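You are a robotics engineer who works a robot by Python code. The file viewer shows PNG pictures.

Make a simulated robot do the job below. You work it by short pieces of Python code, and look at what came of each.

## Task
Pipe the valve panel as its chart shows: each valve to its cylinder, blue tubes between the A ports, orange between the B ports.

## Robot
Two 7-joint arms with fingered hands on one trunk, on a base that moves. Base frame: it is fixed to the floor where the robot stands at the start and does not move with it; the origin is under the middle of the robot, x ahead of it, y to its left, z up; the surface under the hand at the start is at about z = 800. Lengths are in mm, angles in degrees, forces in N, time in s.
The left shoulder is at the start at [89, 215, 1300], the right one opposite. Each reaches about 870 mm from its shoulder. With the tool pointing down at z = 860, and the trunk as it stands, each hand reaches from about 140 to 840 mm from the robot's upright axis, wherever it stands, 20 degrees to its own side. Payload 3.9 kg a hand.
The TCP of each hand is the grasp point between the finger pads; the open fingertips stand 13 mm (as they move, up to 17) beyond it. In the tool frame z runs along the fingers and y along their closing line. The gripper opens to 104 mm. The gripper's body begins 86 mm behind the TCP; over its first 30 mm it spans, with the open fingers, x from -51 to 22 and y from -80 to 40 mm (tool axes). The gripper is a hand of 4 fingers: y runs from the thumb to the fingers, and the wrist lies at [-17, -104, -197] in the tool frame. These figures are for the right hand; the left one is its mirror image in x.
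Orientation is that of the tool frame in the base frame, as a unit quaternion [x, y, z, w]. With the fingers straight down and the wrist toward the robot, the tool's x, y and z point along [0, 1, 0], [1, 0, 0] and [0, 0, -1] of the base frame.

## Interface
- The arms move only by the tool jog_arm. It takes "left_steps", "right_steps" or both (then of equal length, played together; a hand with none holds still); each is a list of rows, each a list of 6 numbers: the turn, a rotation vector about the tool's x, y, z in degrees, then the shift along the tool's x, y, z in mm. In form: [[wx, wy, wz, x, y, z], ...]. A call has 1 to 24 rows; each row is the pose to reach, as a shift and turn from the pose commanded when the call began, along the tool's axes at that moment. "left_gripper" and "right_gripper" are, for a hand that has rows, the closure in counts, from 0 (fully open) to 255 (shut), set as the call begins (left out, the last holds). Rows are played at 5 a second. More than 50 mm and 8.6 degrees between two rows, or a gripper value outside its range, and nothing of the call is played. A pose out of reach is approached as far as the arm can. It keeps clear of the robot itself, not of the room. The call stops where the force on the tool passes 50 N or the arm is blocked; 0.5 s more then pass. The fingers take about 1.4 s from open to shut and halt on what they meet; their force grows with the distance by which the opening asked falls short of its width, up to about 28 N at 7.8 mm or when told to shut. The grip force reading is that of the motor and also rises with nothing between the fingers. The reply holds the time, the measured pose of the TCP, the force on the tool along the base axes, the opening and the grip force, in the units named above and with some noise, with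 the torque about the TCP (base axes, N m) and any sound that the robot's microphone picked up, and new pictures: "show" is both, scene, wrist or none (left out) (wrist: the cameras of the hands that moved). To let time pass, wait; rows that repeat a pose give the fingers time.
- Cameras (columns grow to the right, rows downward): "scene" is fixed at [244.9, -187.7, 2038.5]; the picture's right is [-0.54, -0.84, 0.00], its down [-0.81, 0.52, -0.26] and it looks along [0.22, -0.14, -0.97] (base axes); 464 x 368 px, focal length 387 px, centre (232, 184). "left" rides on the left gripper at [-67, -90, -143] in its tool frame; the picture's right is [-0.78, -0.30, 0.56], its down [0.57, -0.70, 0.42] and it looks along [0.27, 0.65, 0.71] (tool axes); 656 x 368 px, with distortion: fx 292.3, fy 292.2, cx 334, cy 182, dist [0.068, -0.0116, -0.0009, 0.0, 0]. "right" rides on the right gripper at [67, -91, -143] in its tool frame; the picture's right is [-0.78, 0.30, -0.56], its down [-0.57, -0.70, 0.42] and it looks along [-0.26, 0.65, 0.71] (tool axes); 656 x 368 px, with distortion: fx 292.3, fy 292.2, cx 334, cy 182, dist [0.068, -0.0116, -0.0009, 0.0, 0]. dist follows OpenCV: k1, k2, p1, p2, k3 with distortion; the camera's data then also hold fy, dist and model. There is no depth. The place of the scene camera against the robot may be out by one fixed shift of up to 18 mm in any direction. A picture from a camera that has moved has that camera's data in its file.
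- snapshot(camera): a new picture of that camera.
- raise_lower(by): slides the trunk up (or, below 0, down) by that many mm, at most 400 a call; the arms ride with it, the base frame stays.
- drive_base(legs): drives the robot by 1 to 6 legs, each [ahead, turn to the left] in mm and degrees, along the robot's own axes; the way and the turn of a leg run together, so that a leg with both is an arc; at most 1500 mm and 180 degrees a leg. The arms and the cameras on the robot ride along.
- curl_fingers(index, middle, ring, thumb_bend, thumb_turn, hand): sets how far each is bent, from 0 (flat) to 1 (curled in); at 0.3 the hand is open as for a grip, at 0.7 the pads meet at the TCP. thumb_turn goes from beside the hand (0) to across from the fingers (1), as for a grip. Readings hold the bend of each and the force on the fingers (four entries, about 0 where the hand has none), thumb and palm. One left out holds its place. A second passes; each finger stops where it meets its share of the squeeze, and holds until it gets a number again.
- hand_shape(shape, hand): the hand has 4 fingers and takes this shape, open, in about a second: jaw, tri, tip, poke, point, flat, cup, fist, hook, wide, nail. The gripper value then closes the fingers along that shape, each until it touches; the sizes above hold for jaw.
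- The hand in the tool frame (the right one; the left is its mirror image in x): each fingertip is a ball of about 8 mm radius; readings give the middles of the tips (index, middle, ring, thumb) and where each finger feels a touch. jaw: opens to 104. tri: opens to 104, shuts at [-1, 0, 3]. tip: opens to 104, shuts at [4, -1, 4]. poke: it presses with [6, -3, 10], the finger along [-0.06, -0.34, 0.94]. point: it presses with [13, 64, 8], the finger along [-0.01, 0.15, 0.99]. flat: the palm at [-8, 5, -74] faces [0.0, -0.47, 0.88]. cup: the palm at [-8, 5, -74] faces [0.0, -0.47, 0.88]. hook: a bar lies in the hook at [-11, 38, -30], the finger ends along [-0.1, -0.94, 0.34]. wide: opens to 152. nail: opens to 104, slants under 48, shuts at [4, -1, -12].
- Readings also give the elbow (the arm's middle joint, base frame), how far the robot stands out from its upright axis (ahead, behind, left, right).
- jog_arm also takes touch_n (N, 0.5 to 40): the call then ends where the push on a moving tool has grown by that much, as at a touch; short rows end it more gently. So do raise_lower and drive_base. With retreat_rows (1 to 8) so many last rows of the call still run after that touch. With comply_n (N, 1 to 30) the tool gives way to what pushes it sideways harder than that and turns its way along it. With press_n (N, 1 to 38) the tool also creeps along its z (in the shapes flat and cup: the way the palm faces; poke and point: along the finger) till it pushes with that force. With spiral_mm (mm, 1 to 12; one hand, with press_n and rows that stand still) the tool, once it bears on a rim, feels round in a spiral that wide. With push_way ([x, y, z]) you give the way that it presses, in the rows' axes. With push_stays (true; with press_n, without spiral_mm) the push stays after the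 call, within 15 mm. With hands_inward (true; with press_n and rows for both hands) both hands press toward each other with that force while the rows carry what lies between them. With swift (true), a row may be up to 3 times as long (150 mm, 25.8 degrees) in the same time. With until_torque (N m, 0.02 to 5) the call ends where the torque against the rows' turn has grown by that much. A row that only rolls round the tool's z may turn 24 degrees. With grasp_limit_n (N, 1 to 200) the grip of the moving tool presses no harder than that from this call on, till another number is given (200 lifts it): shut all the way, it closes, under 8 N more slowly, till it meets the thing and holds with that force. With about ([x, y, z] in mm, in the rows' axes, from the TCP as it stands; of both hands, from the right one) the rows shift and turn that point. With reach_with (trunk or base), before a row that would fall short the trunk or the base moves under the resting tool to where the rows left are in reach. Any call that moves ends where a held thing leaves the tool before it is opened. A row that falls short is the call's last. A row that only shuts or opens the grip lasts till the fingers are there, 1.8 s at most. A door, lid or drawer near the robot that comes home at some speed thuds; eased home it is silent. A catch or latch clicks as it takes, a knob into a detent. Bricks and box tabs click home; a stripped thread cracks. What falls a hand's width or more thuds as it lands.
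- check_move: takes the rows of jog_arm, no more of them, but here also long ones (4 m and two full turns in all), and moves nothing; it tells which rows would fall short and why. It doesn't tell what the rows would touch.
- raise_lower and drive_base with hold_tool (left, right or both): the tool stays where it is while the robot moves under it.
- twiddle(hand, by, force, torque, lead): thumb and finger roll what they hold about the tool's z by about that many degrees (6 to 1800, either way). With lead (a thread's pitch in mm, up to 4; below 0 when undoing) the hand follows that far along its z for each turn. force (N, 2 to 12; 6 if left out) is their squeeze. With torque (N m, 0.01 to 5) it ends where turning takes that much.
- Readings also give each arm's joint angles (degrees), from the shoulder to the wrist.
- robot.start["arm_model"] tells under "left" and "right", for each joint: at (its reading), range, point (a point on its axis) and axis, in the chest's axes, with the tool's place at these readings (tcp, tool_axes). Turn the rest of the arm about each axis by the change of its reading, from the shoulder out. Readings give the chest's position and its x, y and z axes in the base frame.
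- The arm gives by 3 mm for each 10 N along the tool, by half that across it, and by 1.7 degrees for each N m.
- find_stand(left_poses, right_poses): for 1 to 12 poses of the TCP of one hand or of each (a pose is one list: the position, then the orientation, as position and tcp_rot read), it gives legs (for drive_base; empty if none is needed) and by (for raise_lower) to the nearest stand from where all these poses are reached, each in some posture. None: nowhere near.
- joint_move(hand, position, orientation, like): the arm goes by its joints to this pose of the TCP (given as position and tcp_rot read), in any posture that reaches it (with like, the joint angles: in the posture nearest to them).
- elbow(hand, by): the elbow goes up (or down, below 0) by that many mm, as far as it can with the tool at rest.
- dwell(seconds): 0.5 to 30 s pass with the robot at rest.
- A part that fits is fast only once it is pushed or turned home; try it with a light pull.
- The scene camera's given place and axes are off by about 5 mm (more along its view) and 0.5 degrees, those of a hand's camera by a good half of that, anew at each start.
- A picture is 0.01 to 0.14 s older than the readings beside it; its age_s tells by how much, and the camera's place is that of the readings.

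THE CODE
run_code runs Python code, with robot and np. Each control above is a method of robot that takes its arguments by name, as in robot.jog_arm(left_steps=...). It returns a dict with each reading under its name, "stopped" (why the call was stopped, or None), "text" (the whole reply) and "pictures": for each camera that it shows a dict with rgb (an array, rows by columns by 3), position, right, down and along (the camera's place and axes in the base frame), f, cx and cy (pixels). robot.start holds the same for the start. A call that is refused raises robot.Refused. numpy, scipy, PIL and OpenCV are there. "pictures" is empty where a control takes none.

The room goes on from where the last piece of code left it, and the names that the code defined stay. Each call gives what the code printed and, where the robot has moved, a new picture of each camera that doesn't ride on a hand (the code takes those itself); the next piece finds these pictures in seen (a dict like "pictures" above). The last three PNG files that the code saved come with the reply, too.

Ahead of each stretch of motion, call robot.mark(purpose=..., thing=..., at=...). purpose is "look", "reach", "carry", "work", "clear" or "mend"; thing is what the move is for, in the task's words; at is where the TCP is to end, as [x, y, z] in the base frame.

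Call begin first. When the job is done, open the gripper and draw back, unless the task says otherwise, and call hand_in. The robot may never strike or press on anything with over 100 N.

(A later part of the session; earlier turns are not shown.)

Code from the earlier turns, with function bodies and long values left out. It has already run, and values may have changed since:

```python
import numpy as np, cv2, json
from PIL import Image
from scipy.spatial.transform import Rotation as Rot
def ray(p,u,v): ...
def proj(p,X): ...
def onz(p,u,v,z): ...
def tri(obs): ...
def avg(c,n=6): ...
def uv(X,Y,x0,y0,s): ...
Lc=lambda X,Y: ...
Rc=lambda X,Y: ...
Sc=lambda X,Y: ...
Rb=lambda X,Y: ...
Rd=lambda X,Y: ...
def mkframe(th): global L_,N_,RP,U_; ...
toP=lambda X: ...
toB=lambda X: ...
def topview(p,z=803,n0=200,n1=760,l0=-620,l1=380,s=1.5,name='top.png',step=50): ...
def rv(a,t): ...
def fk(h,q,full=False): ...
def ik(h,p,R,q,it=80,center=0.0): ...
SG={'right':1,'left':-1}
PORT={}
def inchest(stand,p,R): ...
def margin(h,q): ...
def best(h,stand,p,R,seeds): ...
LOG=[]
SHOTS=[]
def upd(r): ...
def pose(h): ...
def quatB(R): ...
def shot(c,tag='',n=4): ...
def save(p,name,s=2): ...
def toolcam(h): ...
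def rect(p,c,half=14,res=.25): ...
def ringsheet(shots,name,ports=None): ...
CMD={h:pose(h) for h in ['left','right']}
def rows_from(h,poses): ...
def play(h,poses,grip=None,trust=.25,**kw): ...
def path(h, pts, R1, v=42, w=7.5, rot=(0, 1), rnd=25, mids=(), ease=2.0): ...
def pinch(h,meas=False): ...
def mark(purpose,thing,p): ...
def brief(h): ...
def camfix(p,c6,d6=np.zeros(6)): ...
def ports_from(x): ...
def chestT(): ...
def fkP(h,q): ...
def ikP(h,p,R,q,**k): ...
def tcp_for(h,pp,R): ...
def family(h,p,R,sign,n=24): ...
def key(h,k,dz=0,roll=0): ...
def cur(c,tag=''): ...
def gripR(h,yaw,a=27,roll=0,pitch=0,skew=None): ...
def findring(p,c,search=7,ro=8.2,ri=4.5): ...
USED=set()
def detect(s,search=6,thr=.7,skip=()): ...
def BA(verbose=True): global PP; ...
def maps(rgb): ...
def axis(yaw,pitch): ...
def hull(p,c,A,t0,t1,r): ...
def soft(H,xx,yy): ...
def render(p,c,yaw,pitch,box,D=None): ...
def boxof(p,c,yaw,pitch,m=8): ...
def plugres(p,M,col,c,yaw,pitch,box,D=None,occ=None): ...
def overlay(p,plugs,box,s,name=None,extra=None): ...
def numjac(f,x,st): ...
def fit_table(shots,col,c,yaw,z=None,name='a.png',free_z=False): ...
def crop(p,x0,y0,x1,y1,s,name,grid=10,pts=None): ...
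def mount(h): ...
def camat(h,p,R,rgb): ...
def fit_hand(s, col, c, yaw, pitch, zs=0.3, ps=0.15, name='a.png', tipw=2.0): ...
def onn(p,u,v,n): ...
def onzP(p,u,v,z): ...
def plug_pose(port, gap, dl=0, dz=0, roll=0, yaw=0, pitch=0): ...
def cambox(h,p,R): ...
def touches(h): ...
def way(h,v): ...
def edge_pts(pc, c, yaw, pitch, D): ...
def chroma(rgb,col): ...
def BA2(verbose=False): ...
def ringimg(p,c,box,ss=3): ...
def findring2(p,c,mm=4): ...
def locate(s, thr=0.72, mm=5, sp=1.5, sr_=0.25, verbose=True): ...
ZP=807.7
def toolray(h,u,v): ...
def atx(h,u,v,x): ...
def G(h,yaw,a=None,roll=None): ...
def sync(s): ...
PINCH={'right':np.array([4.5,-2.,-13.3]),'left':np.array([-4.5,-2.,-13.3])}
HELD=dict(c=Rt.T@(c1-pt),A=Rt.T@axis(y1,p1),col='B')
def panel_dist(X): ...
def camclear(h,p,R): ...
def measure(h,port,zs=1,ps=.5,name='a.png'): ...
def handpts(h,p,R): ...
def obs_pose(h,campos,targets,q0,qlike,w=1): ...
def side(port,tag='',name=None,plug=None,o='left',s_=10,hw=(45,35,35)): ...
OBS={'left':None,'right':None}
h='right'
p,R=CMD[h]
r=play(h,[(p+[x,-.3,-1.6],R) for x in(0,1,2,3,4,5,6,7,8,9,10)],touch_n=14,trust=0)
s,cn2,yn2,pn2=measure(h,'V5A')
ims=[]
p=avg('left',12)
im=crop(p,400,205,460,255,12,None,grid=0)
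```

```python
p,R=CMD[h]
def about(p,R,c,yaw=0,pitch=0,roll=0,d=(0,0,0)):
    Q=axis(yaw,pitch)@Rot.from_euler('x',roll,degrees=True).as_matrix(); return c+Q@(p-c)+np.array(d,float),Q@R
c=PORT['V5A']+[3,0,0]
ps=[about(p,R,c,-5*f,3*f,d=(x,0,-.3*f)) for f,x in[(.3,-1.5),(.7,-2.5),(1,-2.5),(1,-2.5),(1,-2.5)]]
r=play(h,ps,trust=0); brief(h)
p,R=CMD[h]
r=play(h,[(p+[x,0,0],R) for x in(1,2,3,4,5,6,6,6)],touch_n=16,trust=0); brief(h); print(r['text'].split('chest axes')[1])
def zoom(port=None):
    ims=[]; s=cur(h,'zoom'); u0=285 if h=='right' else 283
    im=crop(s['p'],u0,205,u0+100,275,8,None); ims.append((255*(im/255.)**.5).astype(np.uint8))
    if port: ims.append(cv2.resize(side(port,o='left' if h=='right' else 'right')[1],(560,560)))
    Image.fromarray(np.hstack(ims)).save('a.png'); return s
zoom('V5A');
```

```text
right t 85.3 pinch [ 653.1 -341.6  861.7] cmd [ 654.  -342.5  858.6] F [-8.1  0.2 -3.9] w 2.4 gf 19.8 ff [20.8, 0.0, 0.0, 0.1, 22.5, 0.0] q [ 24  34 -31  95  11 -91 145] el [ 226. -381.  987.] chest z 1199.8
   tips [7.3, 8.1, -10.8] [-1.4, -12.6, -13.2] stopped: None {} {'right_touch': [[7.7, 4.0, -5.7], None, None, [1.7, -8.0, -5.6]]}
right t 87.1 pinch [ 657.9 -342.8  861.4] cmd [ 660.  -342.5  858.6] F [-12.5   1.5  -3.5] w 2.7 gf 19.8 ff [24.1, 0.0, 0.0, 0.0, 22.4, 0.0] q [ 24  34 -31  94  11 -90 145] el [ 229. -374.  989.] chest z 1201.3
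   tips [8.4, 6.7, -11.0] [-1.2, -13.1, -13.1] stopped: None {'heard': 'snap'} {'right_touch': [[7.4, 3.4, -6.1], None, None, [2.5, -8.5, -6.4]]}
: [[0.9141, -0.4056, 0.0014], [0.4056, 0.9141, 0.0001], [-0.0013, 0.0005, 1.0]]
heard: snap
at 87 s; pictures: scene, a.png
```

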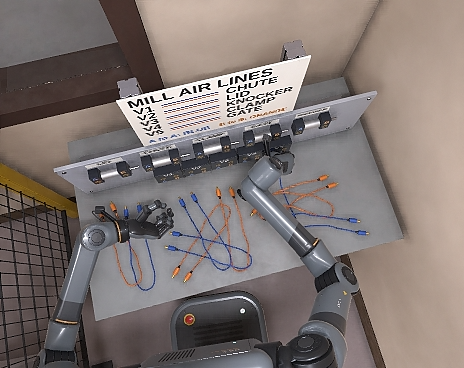

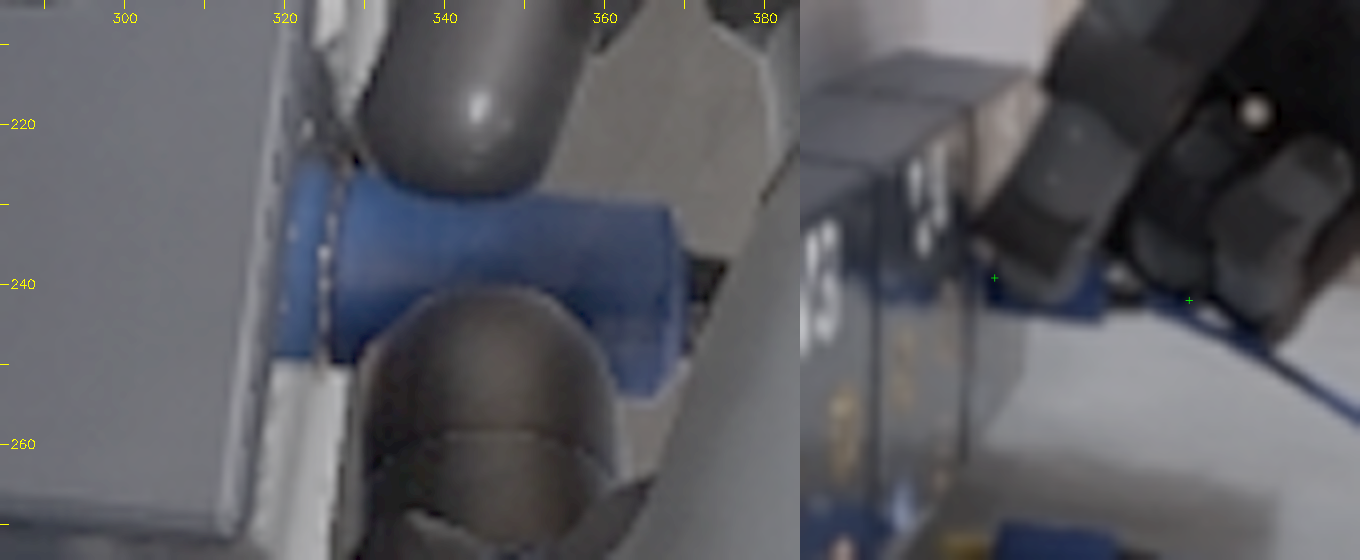

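```python
p,R=CMD[h]
mark('work','blue tube in V5 port A',p+[-6,0,1])
r=play(h,[(p+[x,0,z],R) for x,z in[(-3,.7),(-5,1),(-5,1),(-5,1)]],trust=0); brief(h)
pm=pose(h)[0]
p,R=CMD[h]
mark('clear','blue tube',p+[-40,25,50])
r=play(h,[(p+[1,0,0],R)],grip=200,trust=0); brief(h)
zoom()
```

```text
right t 88.0 pinch [ 657.6 -342.6  861.5] cmd [ 655.  -342.5  859.6] F [-3.7  0.8 -4.9] w 2.2 gf 20.5 ff [20.1, 0.1, 0.0, 0.0, 21.8, 0.0] q [ 24  34 -31  94  11 -91 144] el [ 228. -377.  990.] chest z 1200.5
   tips [8.4, 6.7, -11.0] [0.8, -13.4, -13.4] stopped: None {} {'right_touch': [[6.6, 3.5, -5.4], None, None, [2.9, -9.1, -6.0]]}
right t 88.7 pinch [ 657.7 -341.4  863.1] cmd [ 656.  -342.5  859.6] F [-3.   0.6 -0.9] w 5.5 gf 0.0 ff [3.4, 0.0, 0.0, 0.0, 0.1, 0.0] q [ 24  34 -31  94  11 -91 144] el [ 228. -377.  990.] chest z 1200.6
   tips [8.8, 8.6, -10.9] [-0.4, -14.0, -13.8] stopped: None {} {'right_touch': [[11.6, 4.1, -4.2], None, None, None]}
at 89 s; pictures: scene, a.png
```

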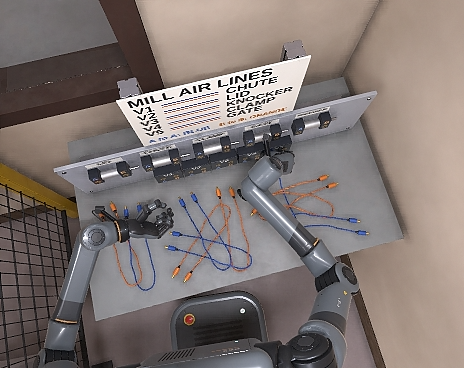

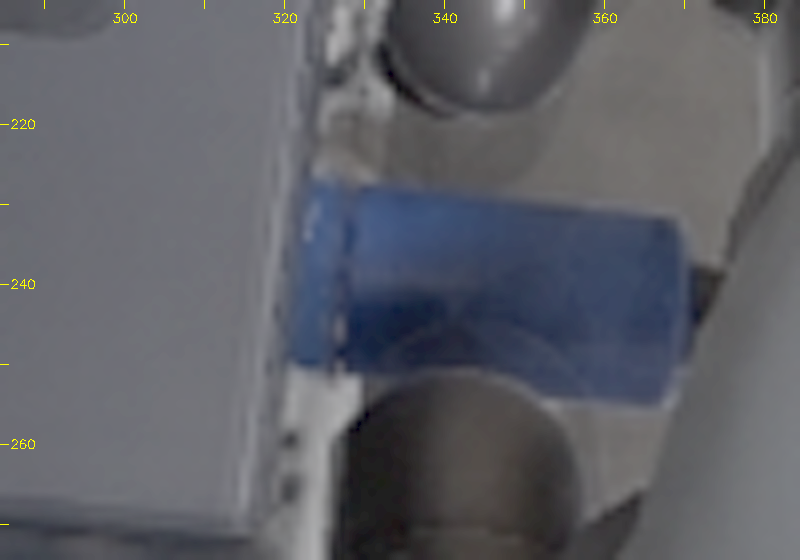

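```python
USED.add('V5A')
CMD[h]=pose(h); g=pinch(h)
ps=path(h,[g+[-8,0,10],g+[-45,-20,75]],G(h,0),v=25,rnd=10)
mark('clear','blue tube',ps[-1][0])
r=play(h,ps); brief(h)
s=cur(h,'above'); locate(s); save(s['p'],'b.png')
sc=shot('scene','',6)
so=side('V5A')[0]; im=crop(so['p'],280,100,500,300,5,None,grid=0); Image.fromarray((255*(im[::-1,::-1]/255.)**.7).astype(np.uint8)).save('c.png')
topview(sc,z=806,l0=-620,l1=0,n0=280,n1=720,s=2.2,name='a.png');
```

```text
right t 90.5 pinch [ 613.8 -362.9  938.4] cmd [ 613.  -361.8  938.2] F [-0.8 -0.2  1. ] w 24.6 gf 0.0 ff [0.1, 0.0, 0.0, 0.1, 0.0, 0.1] q [  23   45  -29  110   15 -102  128] el [ 213. -420. 1021.] chest z 1201.3
   tips [8.6, 17.4, -11.9] [0.0, -19.6, -12.2] stopped: None {} {}
locate [ 0.35 -0.49 -0.75 -0.03  0.03  0.18] {'GATEB': (0.94, [-0.1, 0.1]), 'KNOCKERA': (0.96, [0.0, -0.1]), 'KNOCKERB': (0.79, [0.1, 0.1])}
at 91 s; pictures: scene, b.png, c.png, a.png
```

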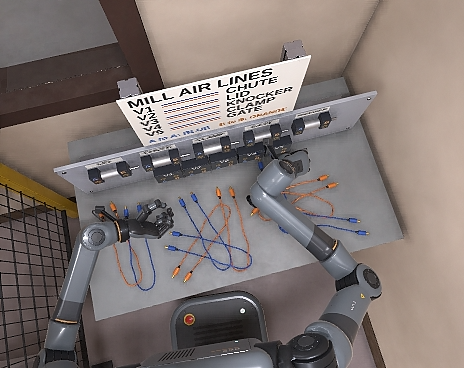

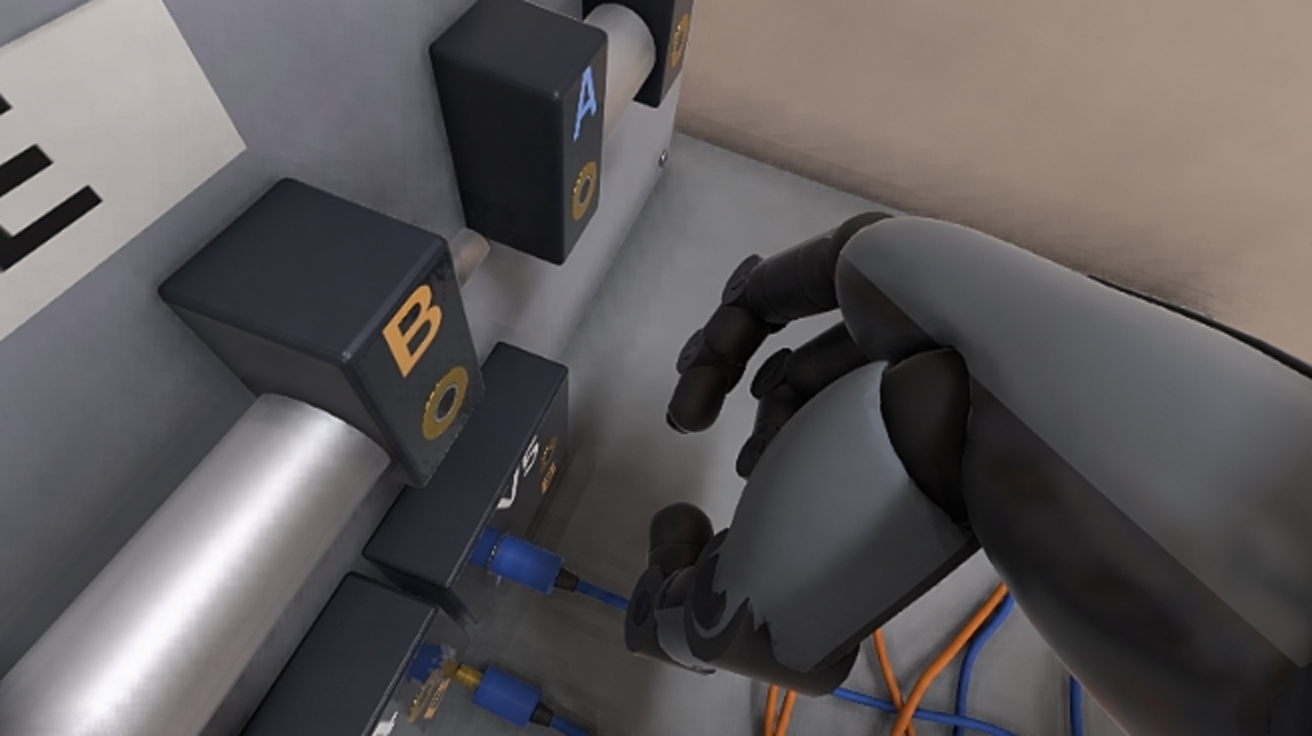

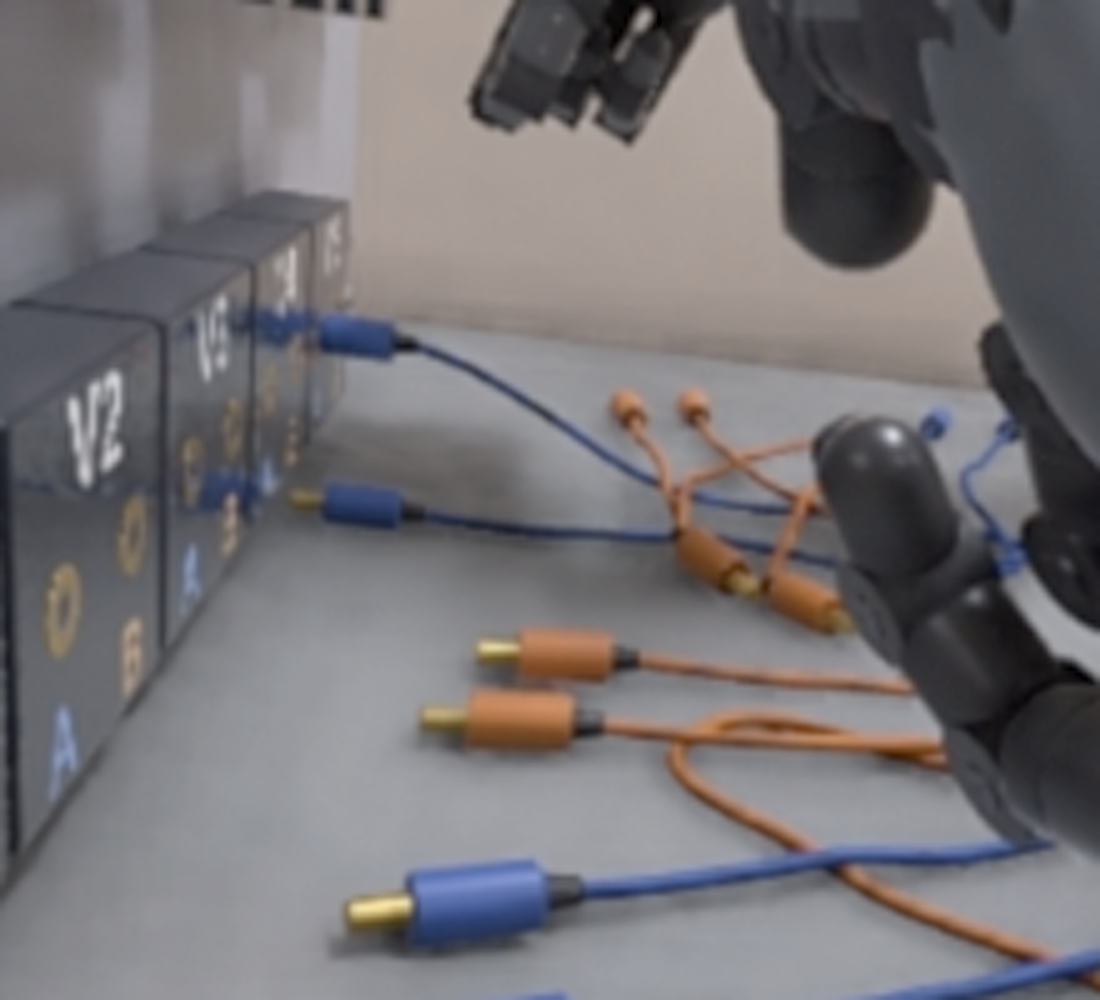

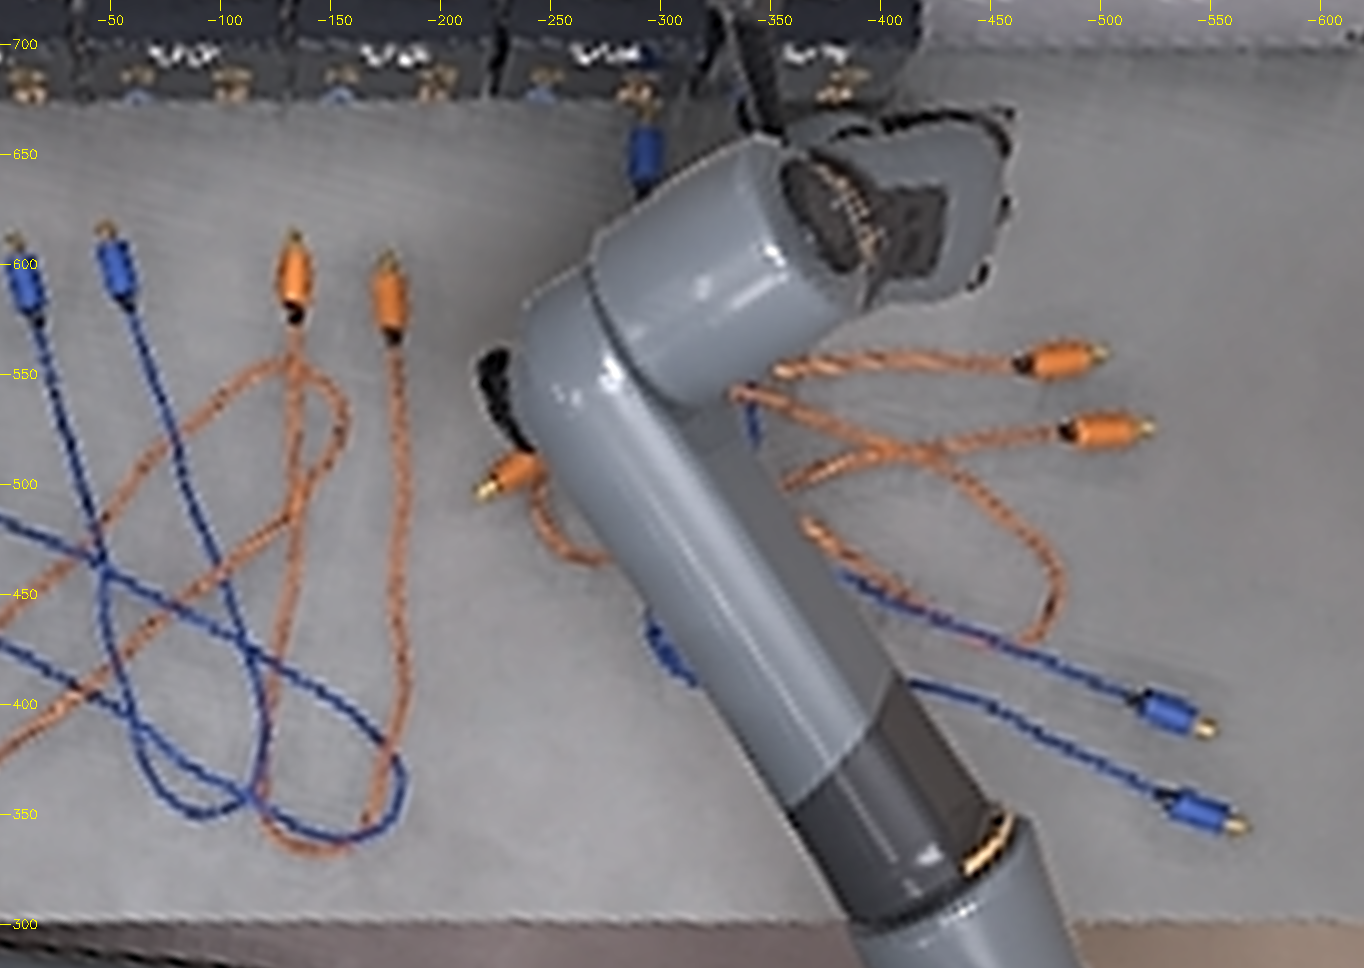

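```python
so=SHOTS[-1]; assert so['cam']=='left'
def fromside(X,Y): return 500-X/5-.5, 300-Y/5-.5
for nm,a,b in [('O4a',(755,590),(690,545)),('O4b',(848,622),(780,585))]:
    t=onzP(so['pk'],*fromside(*a),ZP); e=onzP(so['pk'],*fromside(*b),ZP); print(nm,t,e,np.degrees(np.arctan2(*(t-e)[1::-1])))
so['pc']=so['pk']
ca,ya=fit_table([so],'O',[538,-240],112,name='a.png'); cb,yb=fit_table([so],'O',[500,-228],120,name='b.png'); print(ca,ya,cb,yb)
```

```text
O4a [ 519.32 -254.04  807.7 ] [ 537.35 -295.65  807.7 ] 113.42873920947571
O4b [ 492.55 -231.18  807.7 ] [ 510.18 -261.15  807.7 ] 120.46260429377202
[ 525.35 -265.45  807.7 ] 115.69660822443524 [ 497.94 -237.74  807.7 ] 124.36698638344126
at 91 s; pictures: a.png, b.png
```

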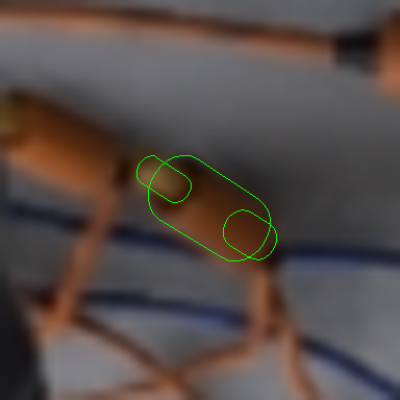

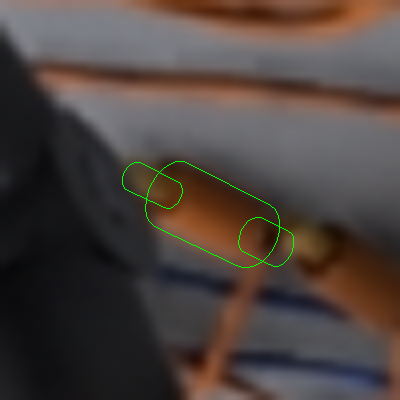

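```python
RO=11; A_T=26
R=G(h,104); ps=path(h,[[560,-320,930],[528,-275,862]],R,rnd=30,rot=(0,.9))
print(len(ps),robot.check_move(right_steps=rows_from(h,ps))['text'][:200])
mark('reach','orange tube',ps[-1][0])
r=play(h,ps); brief(h)
s=cur(h,'hover O4'); locate(s); save(s['p'],'b.png')
so=side('V5B')[0]
im=topview(s['pk'],z=806,l0=-420,l1=-160,n0=400,n1=640,s=4,name=None,step=20); Image.fromarray((255*(im/255.)**.7).astype(np.uint8)).save('a.png')
```

```text
17 every row is in reach
right fingertips at the last pose, as now bent (base frame): [[438.0, -422.0, 860.0], [418.0, -454.0, 886.0], [414.0, -474.0, 885.0], [400.0, -428.0, 864.0]]
right t 94.4 pinch [ 528.3 -275.5  863.1] cmd [ 528.1 -275.1  862.3] F [ 0.   0.3 -0.4] w 24.6 gf 0.1 ff [0.0, 0.0, 0.0, 0.0, 0.0, 0.0] q [ 13  64 -26 112  78 -57  22] el [ 147. -481. 1074.] chest z 1201.4
   tips [8.6, 17.4, -11.9] [0.0, -19.6, -12.2] stopped: None {} {}
locate [ 0.07  2.17 -0.4   0.08  0.03  0.02] {'V3A': (0.96, [-0.2, 0.1]), 'V3B': (0.97, [-0.0, -0.0]), 'V4A': (0.97, [0.3, -0.1])}
at 94 s; pictures: scene, b.png, a.png
```

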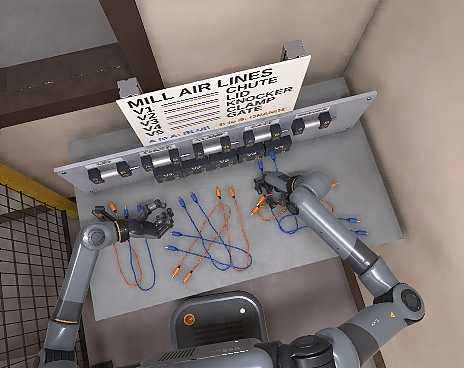

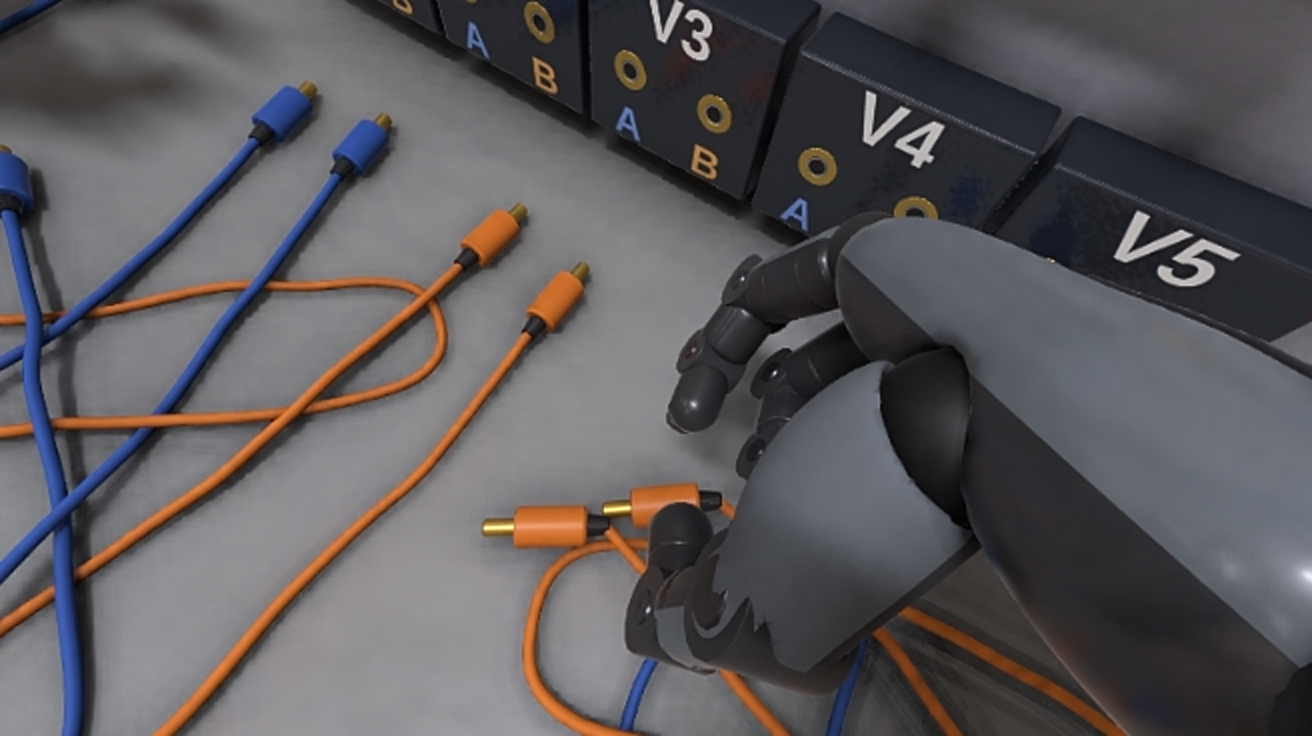

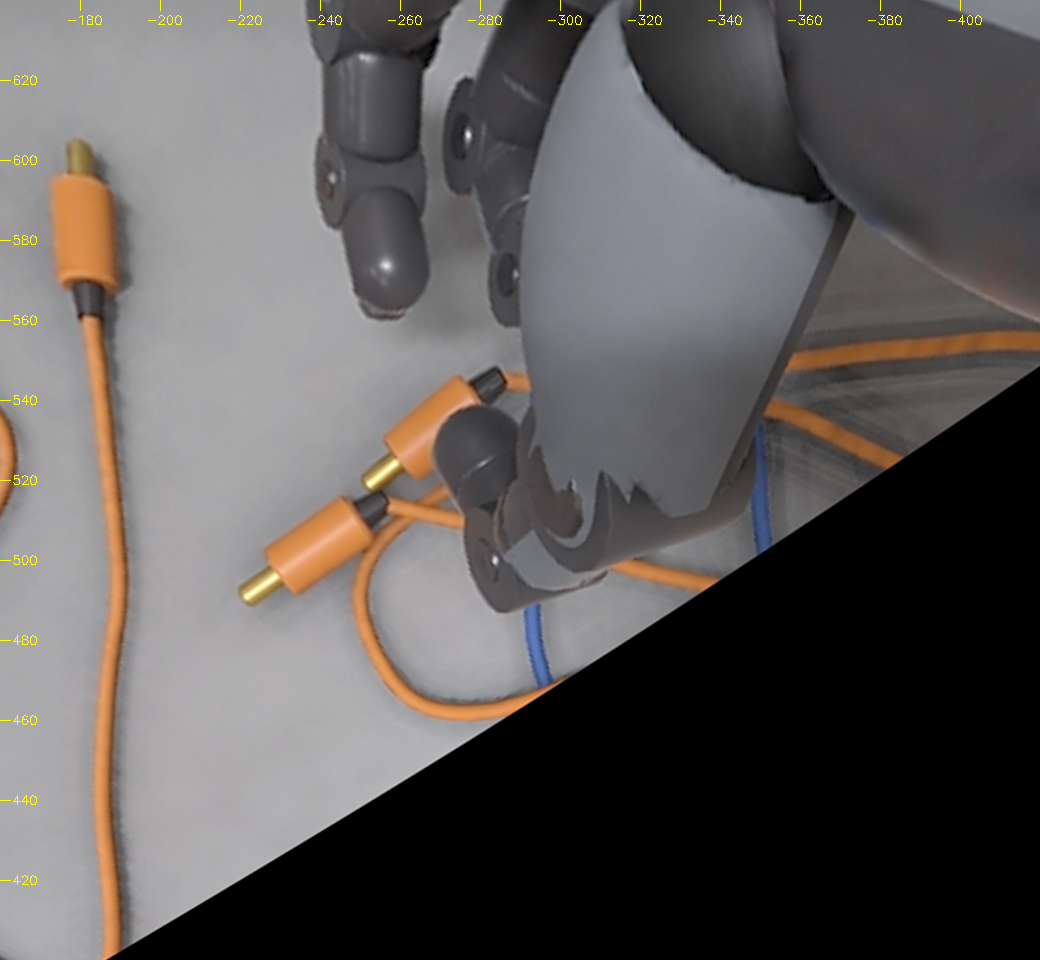

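```python
s=[t for t in SHOTS if t['tag']=='hover O4'][-1]; s['pc']=s['pk']
c,yw=fit_table([s],'O',[496,-229],128,name='b.png'); print(c,yw)
sync(s)
def descend(h,c,yw,hy=None,a=None,roll=None,back=15.5,thing='tube',via=(),zt=811.5):
    hy=yw-9*SG[h] if hy is None else hy
    R=G(h,hy,a,roll); g=c-back*axis(yw,0)[:,0]; g[2]=zt
    mark('reach',thing,tcp_for(h,g,R))
    r=play(h,path(h,list(via)+[g+[0,0,22],g+[0,0,7]],R,v=20,rnd=6,rot=(0,.7)),trust=0)
    if r['stopped']: brief(h); return False
    r=play(h,[(tcp_for(h,g+[0,0,z],R),R) for z in(4,2,0,-1.5)],press_n=3,push_way=way(h,[0,0,-1])) if False else play(h,[(tcp_for(h,g+[0,0,z],R),R) for z in(3.5,1,-1,-2.5)],touch_n=2.5,trust=0)
    brief(h); return True
descend(h,c,yw,hy=122,a=24,thing='orange tube')
s=cur(h,'down'); locate(s); crop(s['p'],260,150,420,320,5,'a.png');
```

```text
[ 496.69 -230.84  807.7 ] 123.76281651164801
STOP/short: stopped in row 3 (right hand): the force on the tool changed by as much as was asked; the commanded pose now lies on the row's line, as far along as the tool got [ 2.  -2.3  7.9]
right t 97.1 pinch [ 507.2 -246.   816.9] cmd [ 507.2 -246.   816.9] F [-0.6 -0.2  1.8] w 23.4 gf 0.1 ff [0.0, 0.0, 1.4, 0.0, 0.0, 0.0] q [ 16  59 -33 108  80 -60   2] el [ 165. -465. 1053.] chest z 1201.4
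   tips [8.6, 17.4, -11.9] [0.0, -19.6, -12.2] stopped: stopped in row 3 (right hand): the force on the tool changed by as much as was asked; the commanded pose now lies on the row's line, as far along as the tool got {'stopped in row 3 (right hand)': "the force on the tool changed by as much as was asked; the commanded pose now lies on the row's line, as far along as the tool got"} {'right_touch': [None, None, [-34.9, 9.6, -28.8], None]}
locate [-1.11  2.87 -1.06  0.06  0.05  0.16] {'V3B': (0.97, [0.0, 0.1]), 'V4A': (0.97, [0.0, 0.0]), 'V4B': (0.97, [0.1, -0.1])}
at 97 s; pictures: scene, b.png, a.png
```

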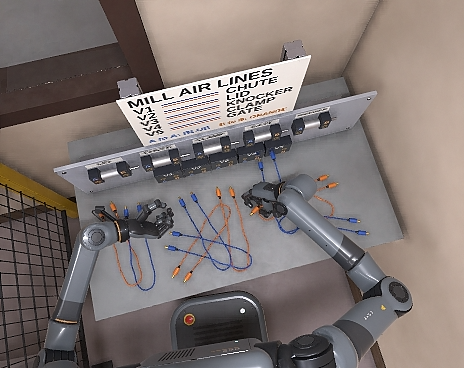

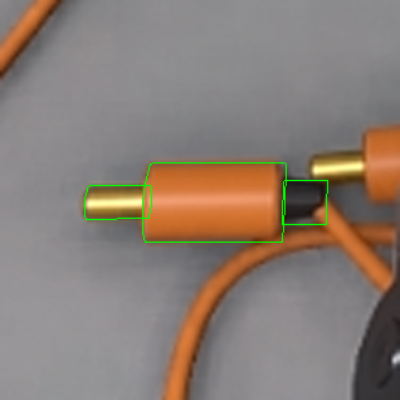

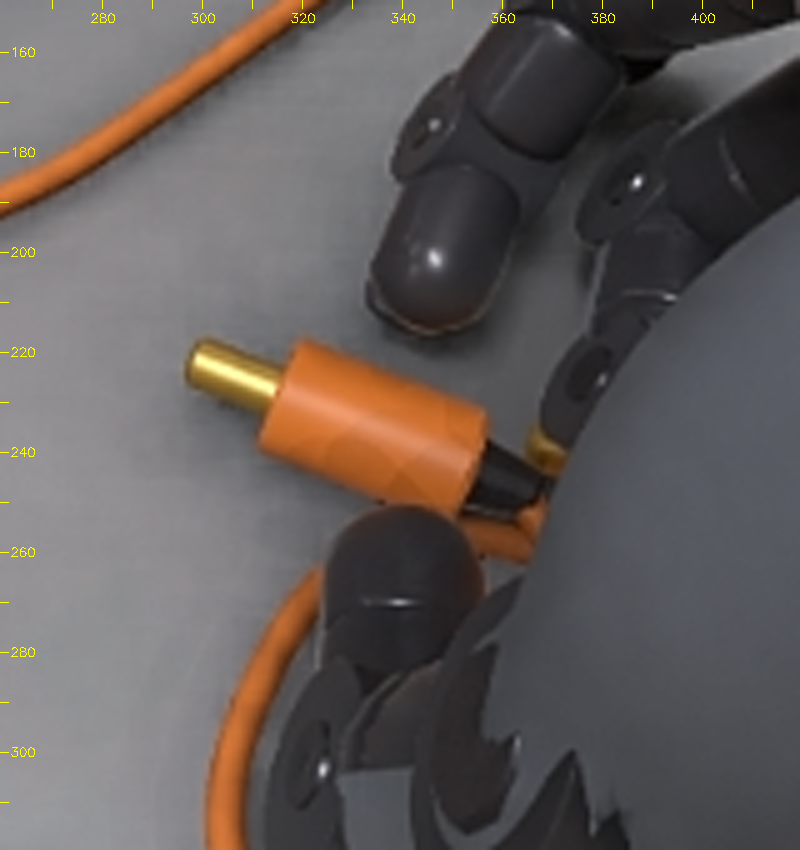

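```python
sync(s); R=CMD[h][1]; d=axis(yw,0)[:,0]; g=c-15.5*d; g[2]=811
ps=[(tcp_for(h,g+d*a+[0,0,z],R),R) for a,z in[(6,6),(13,4.5),(15,2),(13,.5),(9,0),(4.5,0),(0,0)]]
r=play(h,ps,touch_n=5,trust=0); brief(h)
s=cur(h,'down'); locate(s); crop(s['p'],260,150,420,320,5,'a.png');
```

```text
STOP/short: stopped in row 5 (right hand): the force on the tool changed by as much as was asked; the commanded pose now lies on the row's line, as far along as the tool got [-8.2  8.8  4.4]
right t 98.8 pinch [ 497.  -234.9  815.4] cmd [ 497.  -234.9  815.4] F [0.4 0.  1.4] w 23.0 gf 0.1 ff [0.0, 0.0, 1.6, 0.0, 0.1, 0.0] q [ 15  59 -34 111  78 -59   4] el [ 159. -468. 1054.] chest z 1201.4
   tips [8.6, 17.4, -11.9] [0.0, -19.6, -12.2] stopped: stopped in row 5 (right hand): the force on the tool changed by as much as was asked; the commanded pose now lies on the row's line, as far along as the tool got {'stopped in row 5 (right hand)': "the force on the tool changed by as much as was asked; the commanded pose now lies on the row's line, as far along as the tool got"} {'right_touch': [None, None, [-36.1, 7.3, -28.7], None]}
locate [ 0.08  2.46 -0.29 -0.01  0.03  0.17] {'V3B': (0.96, [-0.1, 0.0]), 'V4A': (0.98, [0.1, 0.0])}
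at 99 s; pictures: scene, a.png
```

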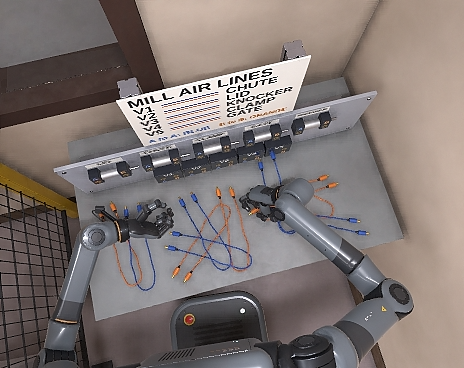

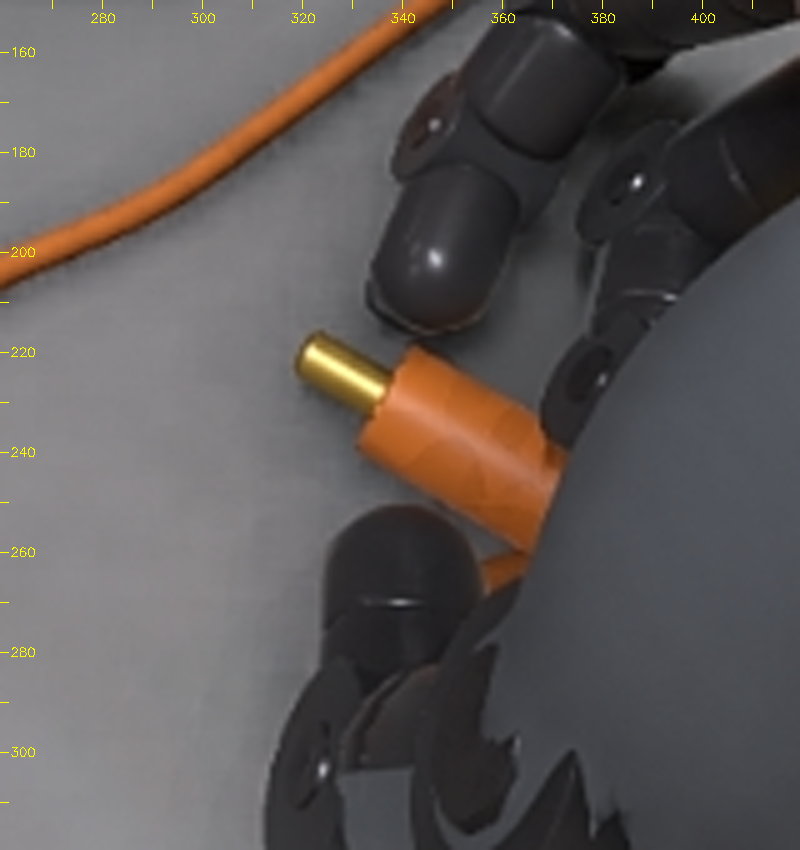

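```python
pt,Rt=s['true']
c,yw,_=fit_hand(s,'O',c,yw-6,0,zs=3,ps=3,name=None); print(c,yw)
sync(s); d=axis(yw,0)[:,0]; g=c-15.5*d; g[2]=811
R=G(h,yw-5,a=16,roll=8); mark('reach','orange tube',tcp_for(h,g,R))
ps=path(h,[g+[0,0,3.5],g],R,v=7,w=4,rnd=0,rot=(0,.6)); r=play(h,ps,touch_n=3,trust=0); brief(h)
r=play(h,[CMD[h]],grip=255,grasp_limit_n=3,trust=0); brief(h)
s=cur(h,'light'); locate(s); crop(s['p'],260,150,420,320,5,'a.png');
```

```text
[ 499.06 -226.37  807.7 ] 112.88215821430074
right t 100.7 pinch [ 506.1 -242.6  812.1] cmd [ 505.1 -240.7  811. ] F [ 0.1 -0.1  3.3] w 23.0 gf 0.0 ff [0.0, 0.0, 2.9, 0.1, 0.0, 0.1] q [  9  60 -34 117  56 -52  24] el [ 134. -469. 1046.] chest z 1201.5
   tips [8.6, 17.4, -11.9] [0.0, -19.6, -12.2] stopped: None {} {'right_touch': [None, None, [-34.9, 15.4, -28.1], None]}
right t 102.0 pinch [ 505.8 -242.2  812. ] cmd [ 505.1 -240.7  811. ] F [0.1 0.9 2.4] w 7.6 gf 2.8 ff [3.3, 0.1, 0.5, 0.1, 2.5, 0.0] q [  9  60 -34 117  56 -52  24] el [ 134. -469. 1046.] chest z 1201.4
   tips [8.1, 8.7, -10.8] [0.1, -14.9, -13.2] stopped: None {} {'right_touch': [[6.7, 2.9, -8.7], None, [-35.9, 15.9, -28.4], [0.2, -9.0, -10.0]]}
locate [ 1.07  0.01  0.3   0.13  0.01 -0.05] {'V3B': (0.96, [-0.1, 0.0]), 'V4A': (0.97, [-0.0, 0.0]), 'V4B': (0.96, [0.1, -0.0])}
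at 102 s; pictures: scene, a.png
```

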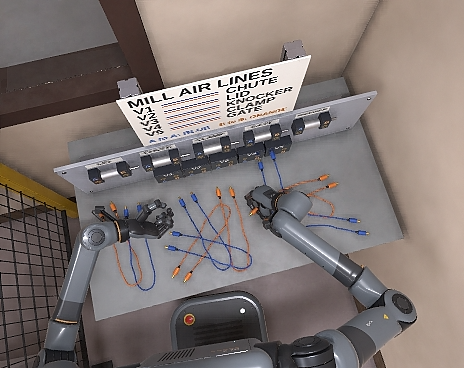

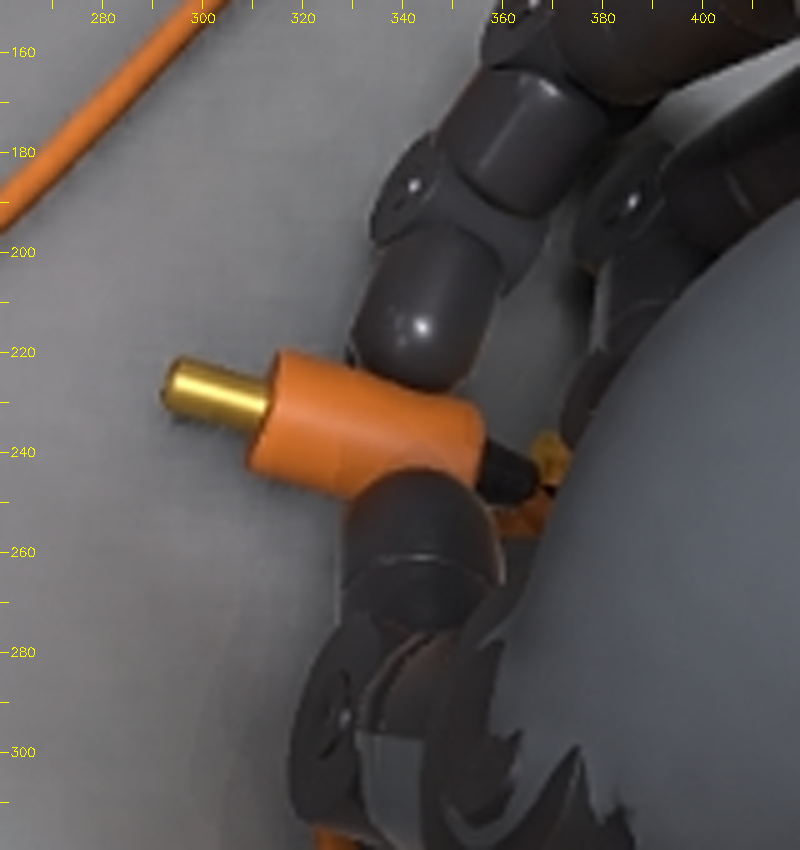

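```python
sync(s); g=pinch(h); e=np.array([467,-231,811.]); hy=108
R0=CMD[h][1]; R=G(h,hy,a=27,roll=9)
mark('carry','orange tube to V5 port B',tcp_for(h,e,R))
ps=path(h,[g+[-4,1,4],e+[4,0,4],e],R,v=12,w=4,rnd=3,rot=(.7,1)); r=play(h,ps,touch_n=6,trust=0); brief(h)
r=play(h,[CMD[h]]*2,press_n=4,push_way=way(h,[0,0,-1])); brief(h)
s=cur(h,'tilted'); locate(s); crop(s['p'],260,150,420,320,5,'a.png')
so=cur('left','obs'); so['pk']=dict(OBS['left']['pk'],rgb=so['p']['rgb']); q=proj(so['pk'],toB(e)).astype(int); print(q)
im=crop(so['p'],q[0]-50,q[1]-30,q[0]+50,q[1]+50,8,None); Image.fromarray((255*(im[::-1,::-1]/255.)**.7).astype(np.uint8)).save('b.png')
```

```text
right t 104.9 pinch [ 465.6 -234.8  811.4] cmd [ 467. -231.  811.] F [0.1 0.3 2.8] w 6.6 gf 3.0 ff [3.6, 0.0, 0.1, 0.0, 3.3, 0.0] q [  2  63 -29 120  70 -49  20] el [ 106. -479. 1058.] chest z 1201.5
   tips [8.1, 8.7, -10.8] [0.1, -14.9, -13.2] stopped: None {} {'right_touch': [[6.4, 2.4, -7.9], None, None, [-0.5, -8.1, -9.3]]}
right t 105.6 pinch [ 466.  -234.8  810.9] cmd [ 466.  -234.8  810.9] F [0.1 0.6 4. ] w 7.2 gf 2.6 ff [3.8, 0.0, 0.1, 0.0, 4.5, 0.0] q [  2  63 -29 120  70 -49  20] el [ 107. -478. 1055.] chest z 1201.5
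   tips [8.2, 9.5, -12.3] [0.1, -14.9, -13.2] stopped: None {} {'right_touch': [[5.1, 2.8, -8.9], None, None, [0.0, -9.1, -11.3]]}
locate [0. 0. 0. 0. 0. 0.] {}
[313 175]
at 106 s; pictures: scene, a.png, b.png
```

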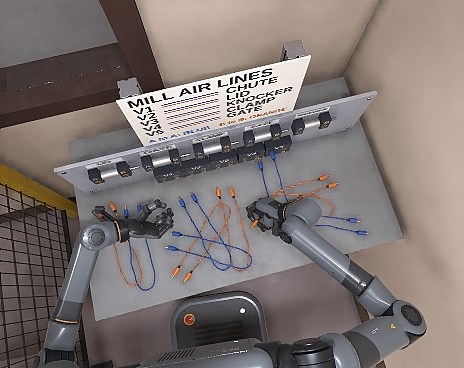

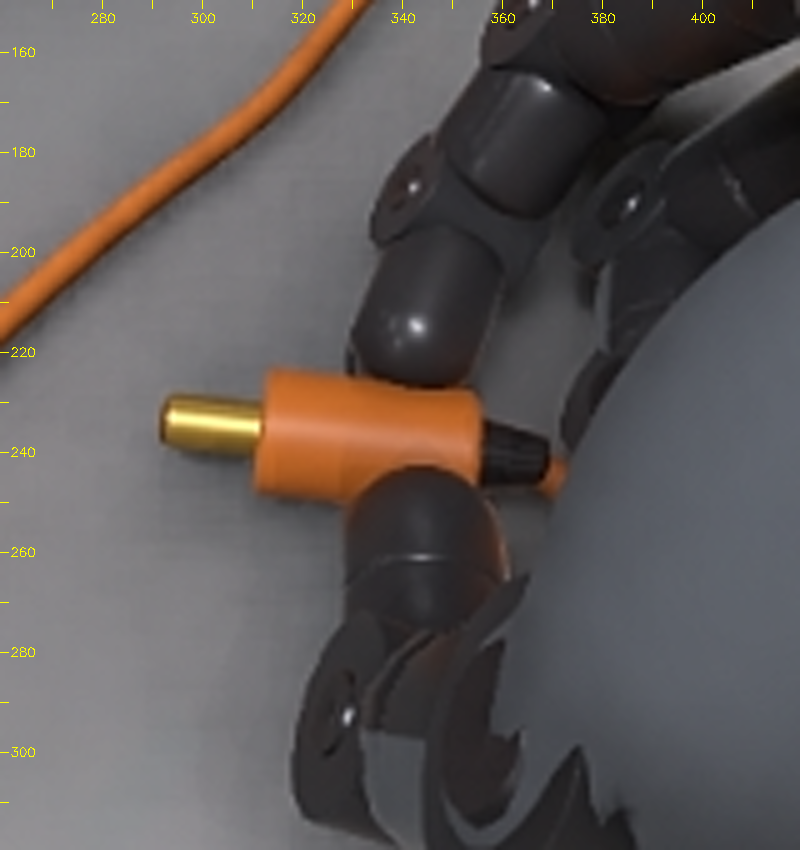

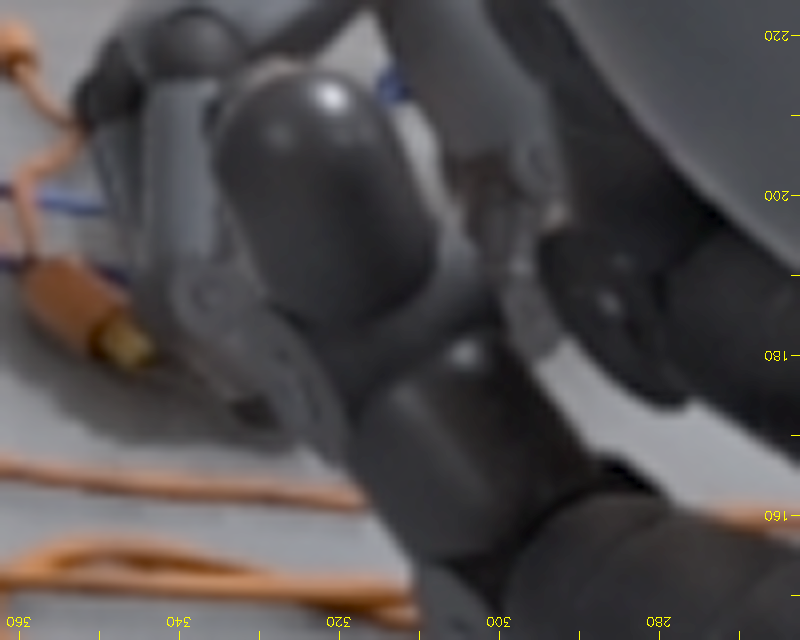

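```python
def clamp(h,col,c,yw,lim=10):
    global HELD
    r=play(h,[CMD[h]],grip=255,grasp_limit_n=lim,press_n=3,push_way=way(h,[0,0,-1])); brief(h)
    s=cur(h,'held'); locate(s); pt,Rt=s['true']
    c0=pt+Rt@(HC0*[SG[h],1,1]); y0=np.degrees(np.arctan2(*(Rt@(HD0*[SG[h],1,1]))[1::-1]))
    c1,y1,p1=fit_hand(s,col,np.r_[c0[:2],ZP],y0,0,zs=3,ps=3)
    HELD=dict(c=Rt.T@(c1-pt),A=Rt.T@axis(y1,0),col=col); np.set_printoptions(precision=2)
    print('held: pinch z',(pt+Rt@PINCH[h])[2].round(1),'c',HELD['c'],'d',HELD['A'][:,0],'pinch in plug axes',HELD['A'].T@(PINCH[h]-HELD['c']))
    sync(s); return s
HC0=np.array([17.,-6.5,-3.7]); HD0=np.array([.88,-.17,.45])
def thumbclear(h,port,p,R):
    # room between the knuckles and the plugs that already sit in the panel
    s=SG[h]; K=np.array([[0,-40,-20,10.5],[0,-28,-16,10],[3,-48,-50,12],[9,23,-21,8.5],[10,42,-36,10],[-11,32,-33,10],[-11,5,-35,9],[-33,28,-36,10],[-32,5,-38,9]],float)
    X=p+(K[:,:3]*[s,1,1])@R.T; out=99
    for k in USED:
        c=PORT[k]; n=np.clip(X[:,0],c[0]-24.5,c[0]); d1=np.sqrt((X[:,0]-n)**2+np.maximum(np.hypot(X[:,1]-c[1],X[:,2]-c[2])-7,0)**2)
        n=np.clip(X[:,0],c[0]-33,c[0]); d2=np.sqrt((X[:,0]-n)**2+np.maximum(np.hypot(X[:,1]-c[1],X[:,2]-c[2])-4,0)**2)
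        out=min(out,(np.minimum(d1,d2)-K[:,3]).min())
    return out
def rolls(h,port):
    for ro in range(-20,36,5):
        x=plug_pose(port,-11,roll=ro*SG[h]); print(ro*SG[h],'cam %.0f knuckles %.1f'%(camclear(h,x[0]+[3,0,0],x[1]),thumbclear(h,port,*x)),end=' | ')
    print()
s=clamp(h,'O',None,None); rolls(h,'V5B')
```

```text
right t 106.3 pinch [ 465.6 -234.8  811.1] cmd [ 465.6 -234.8  811.1] F [-0.4 -0.5  3.1] w 6.0 gf 9.9 ff [9.4, 0.0, 0.0, 0.0, 10.1, 0.0] q [  2  63 -29 120  70 -49  20] el [ 107. -478. 1055.] chest z 1201.5
   tips [7.5, 8.7, -11.7] [-1.2, -13.9, -12.5] stopped: None {} {'right_touch': [[7.3, 3.2, -7.6], None, None, [0.9, -8.9, -10.4]]}
locate [0. 0. 0. 0. 0. 0.] {}
held: pinch z 811.1 c [16.25 -7.55 -2.36] d [ 0.83 -0.28  0.48] pinch in plug axes [-16.57  -1.53   3.43]
-20 cam -14 knuckles -10.5 | -15 cam -13 knuckles -10.5 | -10 cam -10 knuckles -9.5 | -5 cam -3 knuckles -6.3 | 0 cam 3 knuckles -3.0 | 5 cam 1 knuckles 0.4 | 10 cam 2 knuckles 3.7 | 15 cam 5 knuckles 7.0 | 20 cam 13 knuckles 9.7 | 25 cam 10 knuckles 11.9 | 30 cam 8 knuckles 14.1 | 35 cam 5 knuckles 16.4 |
at 106 s; pictures: scene, a.png
```

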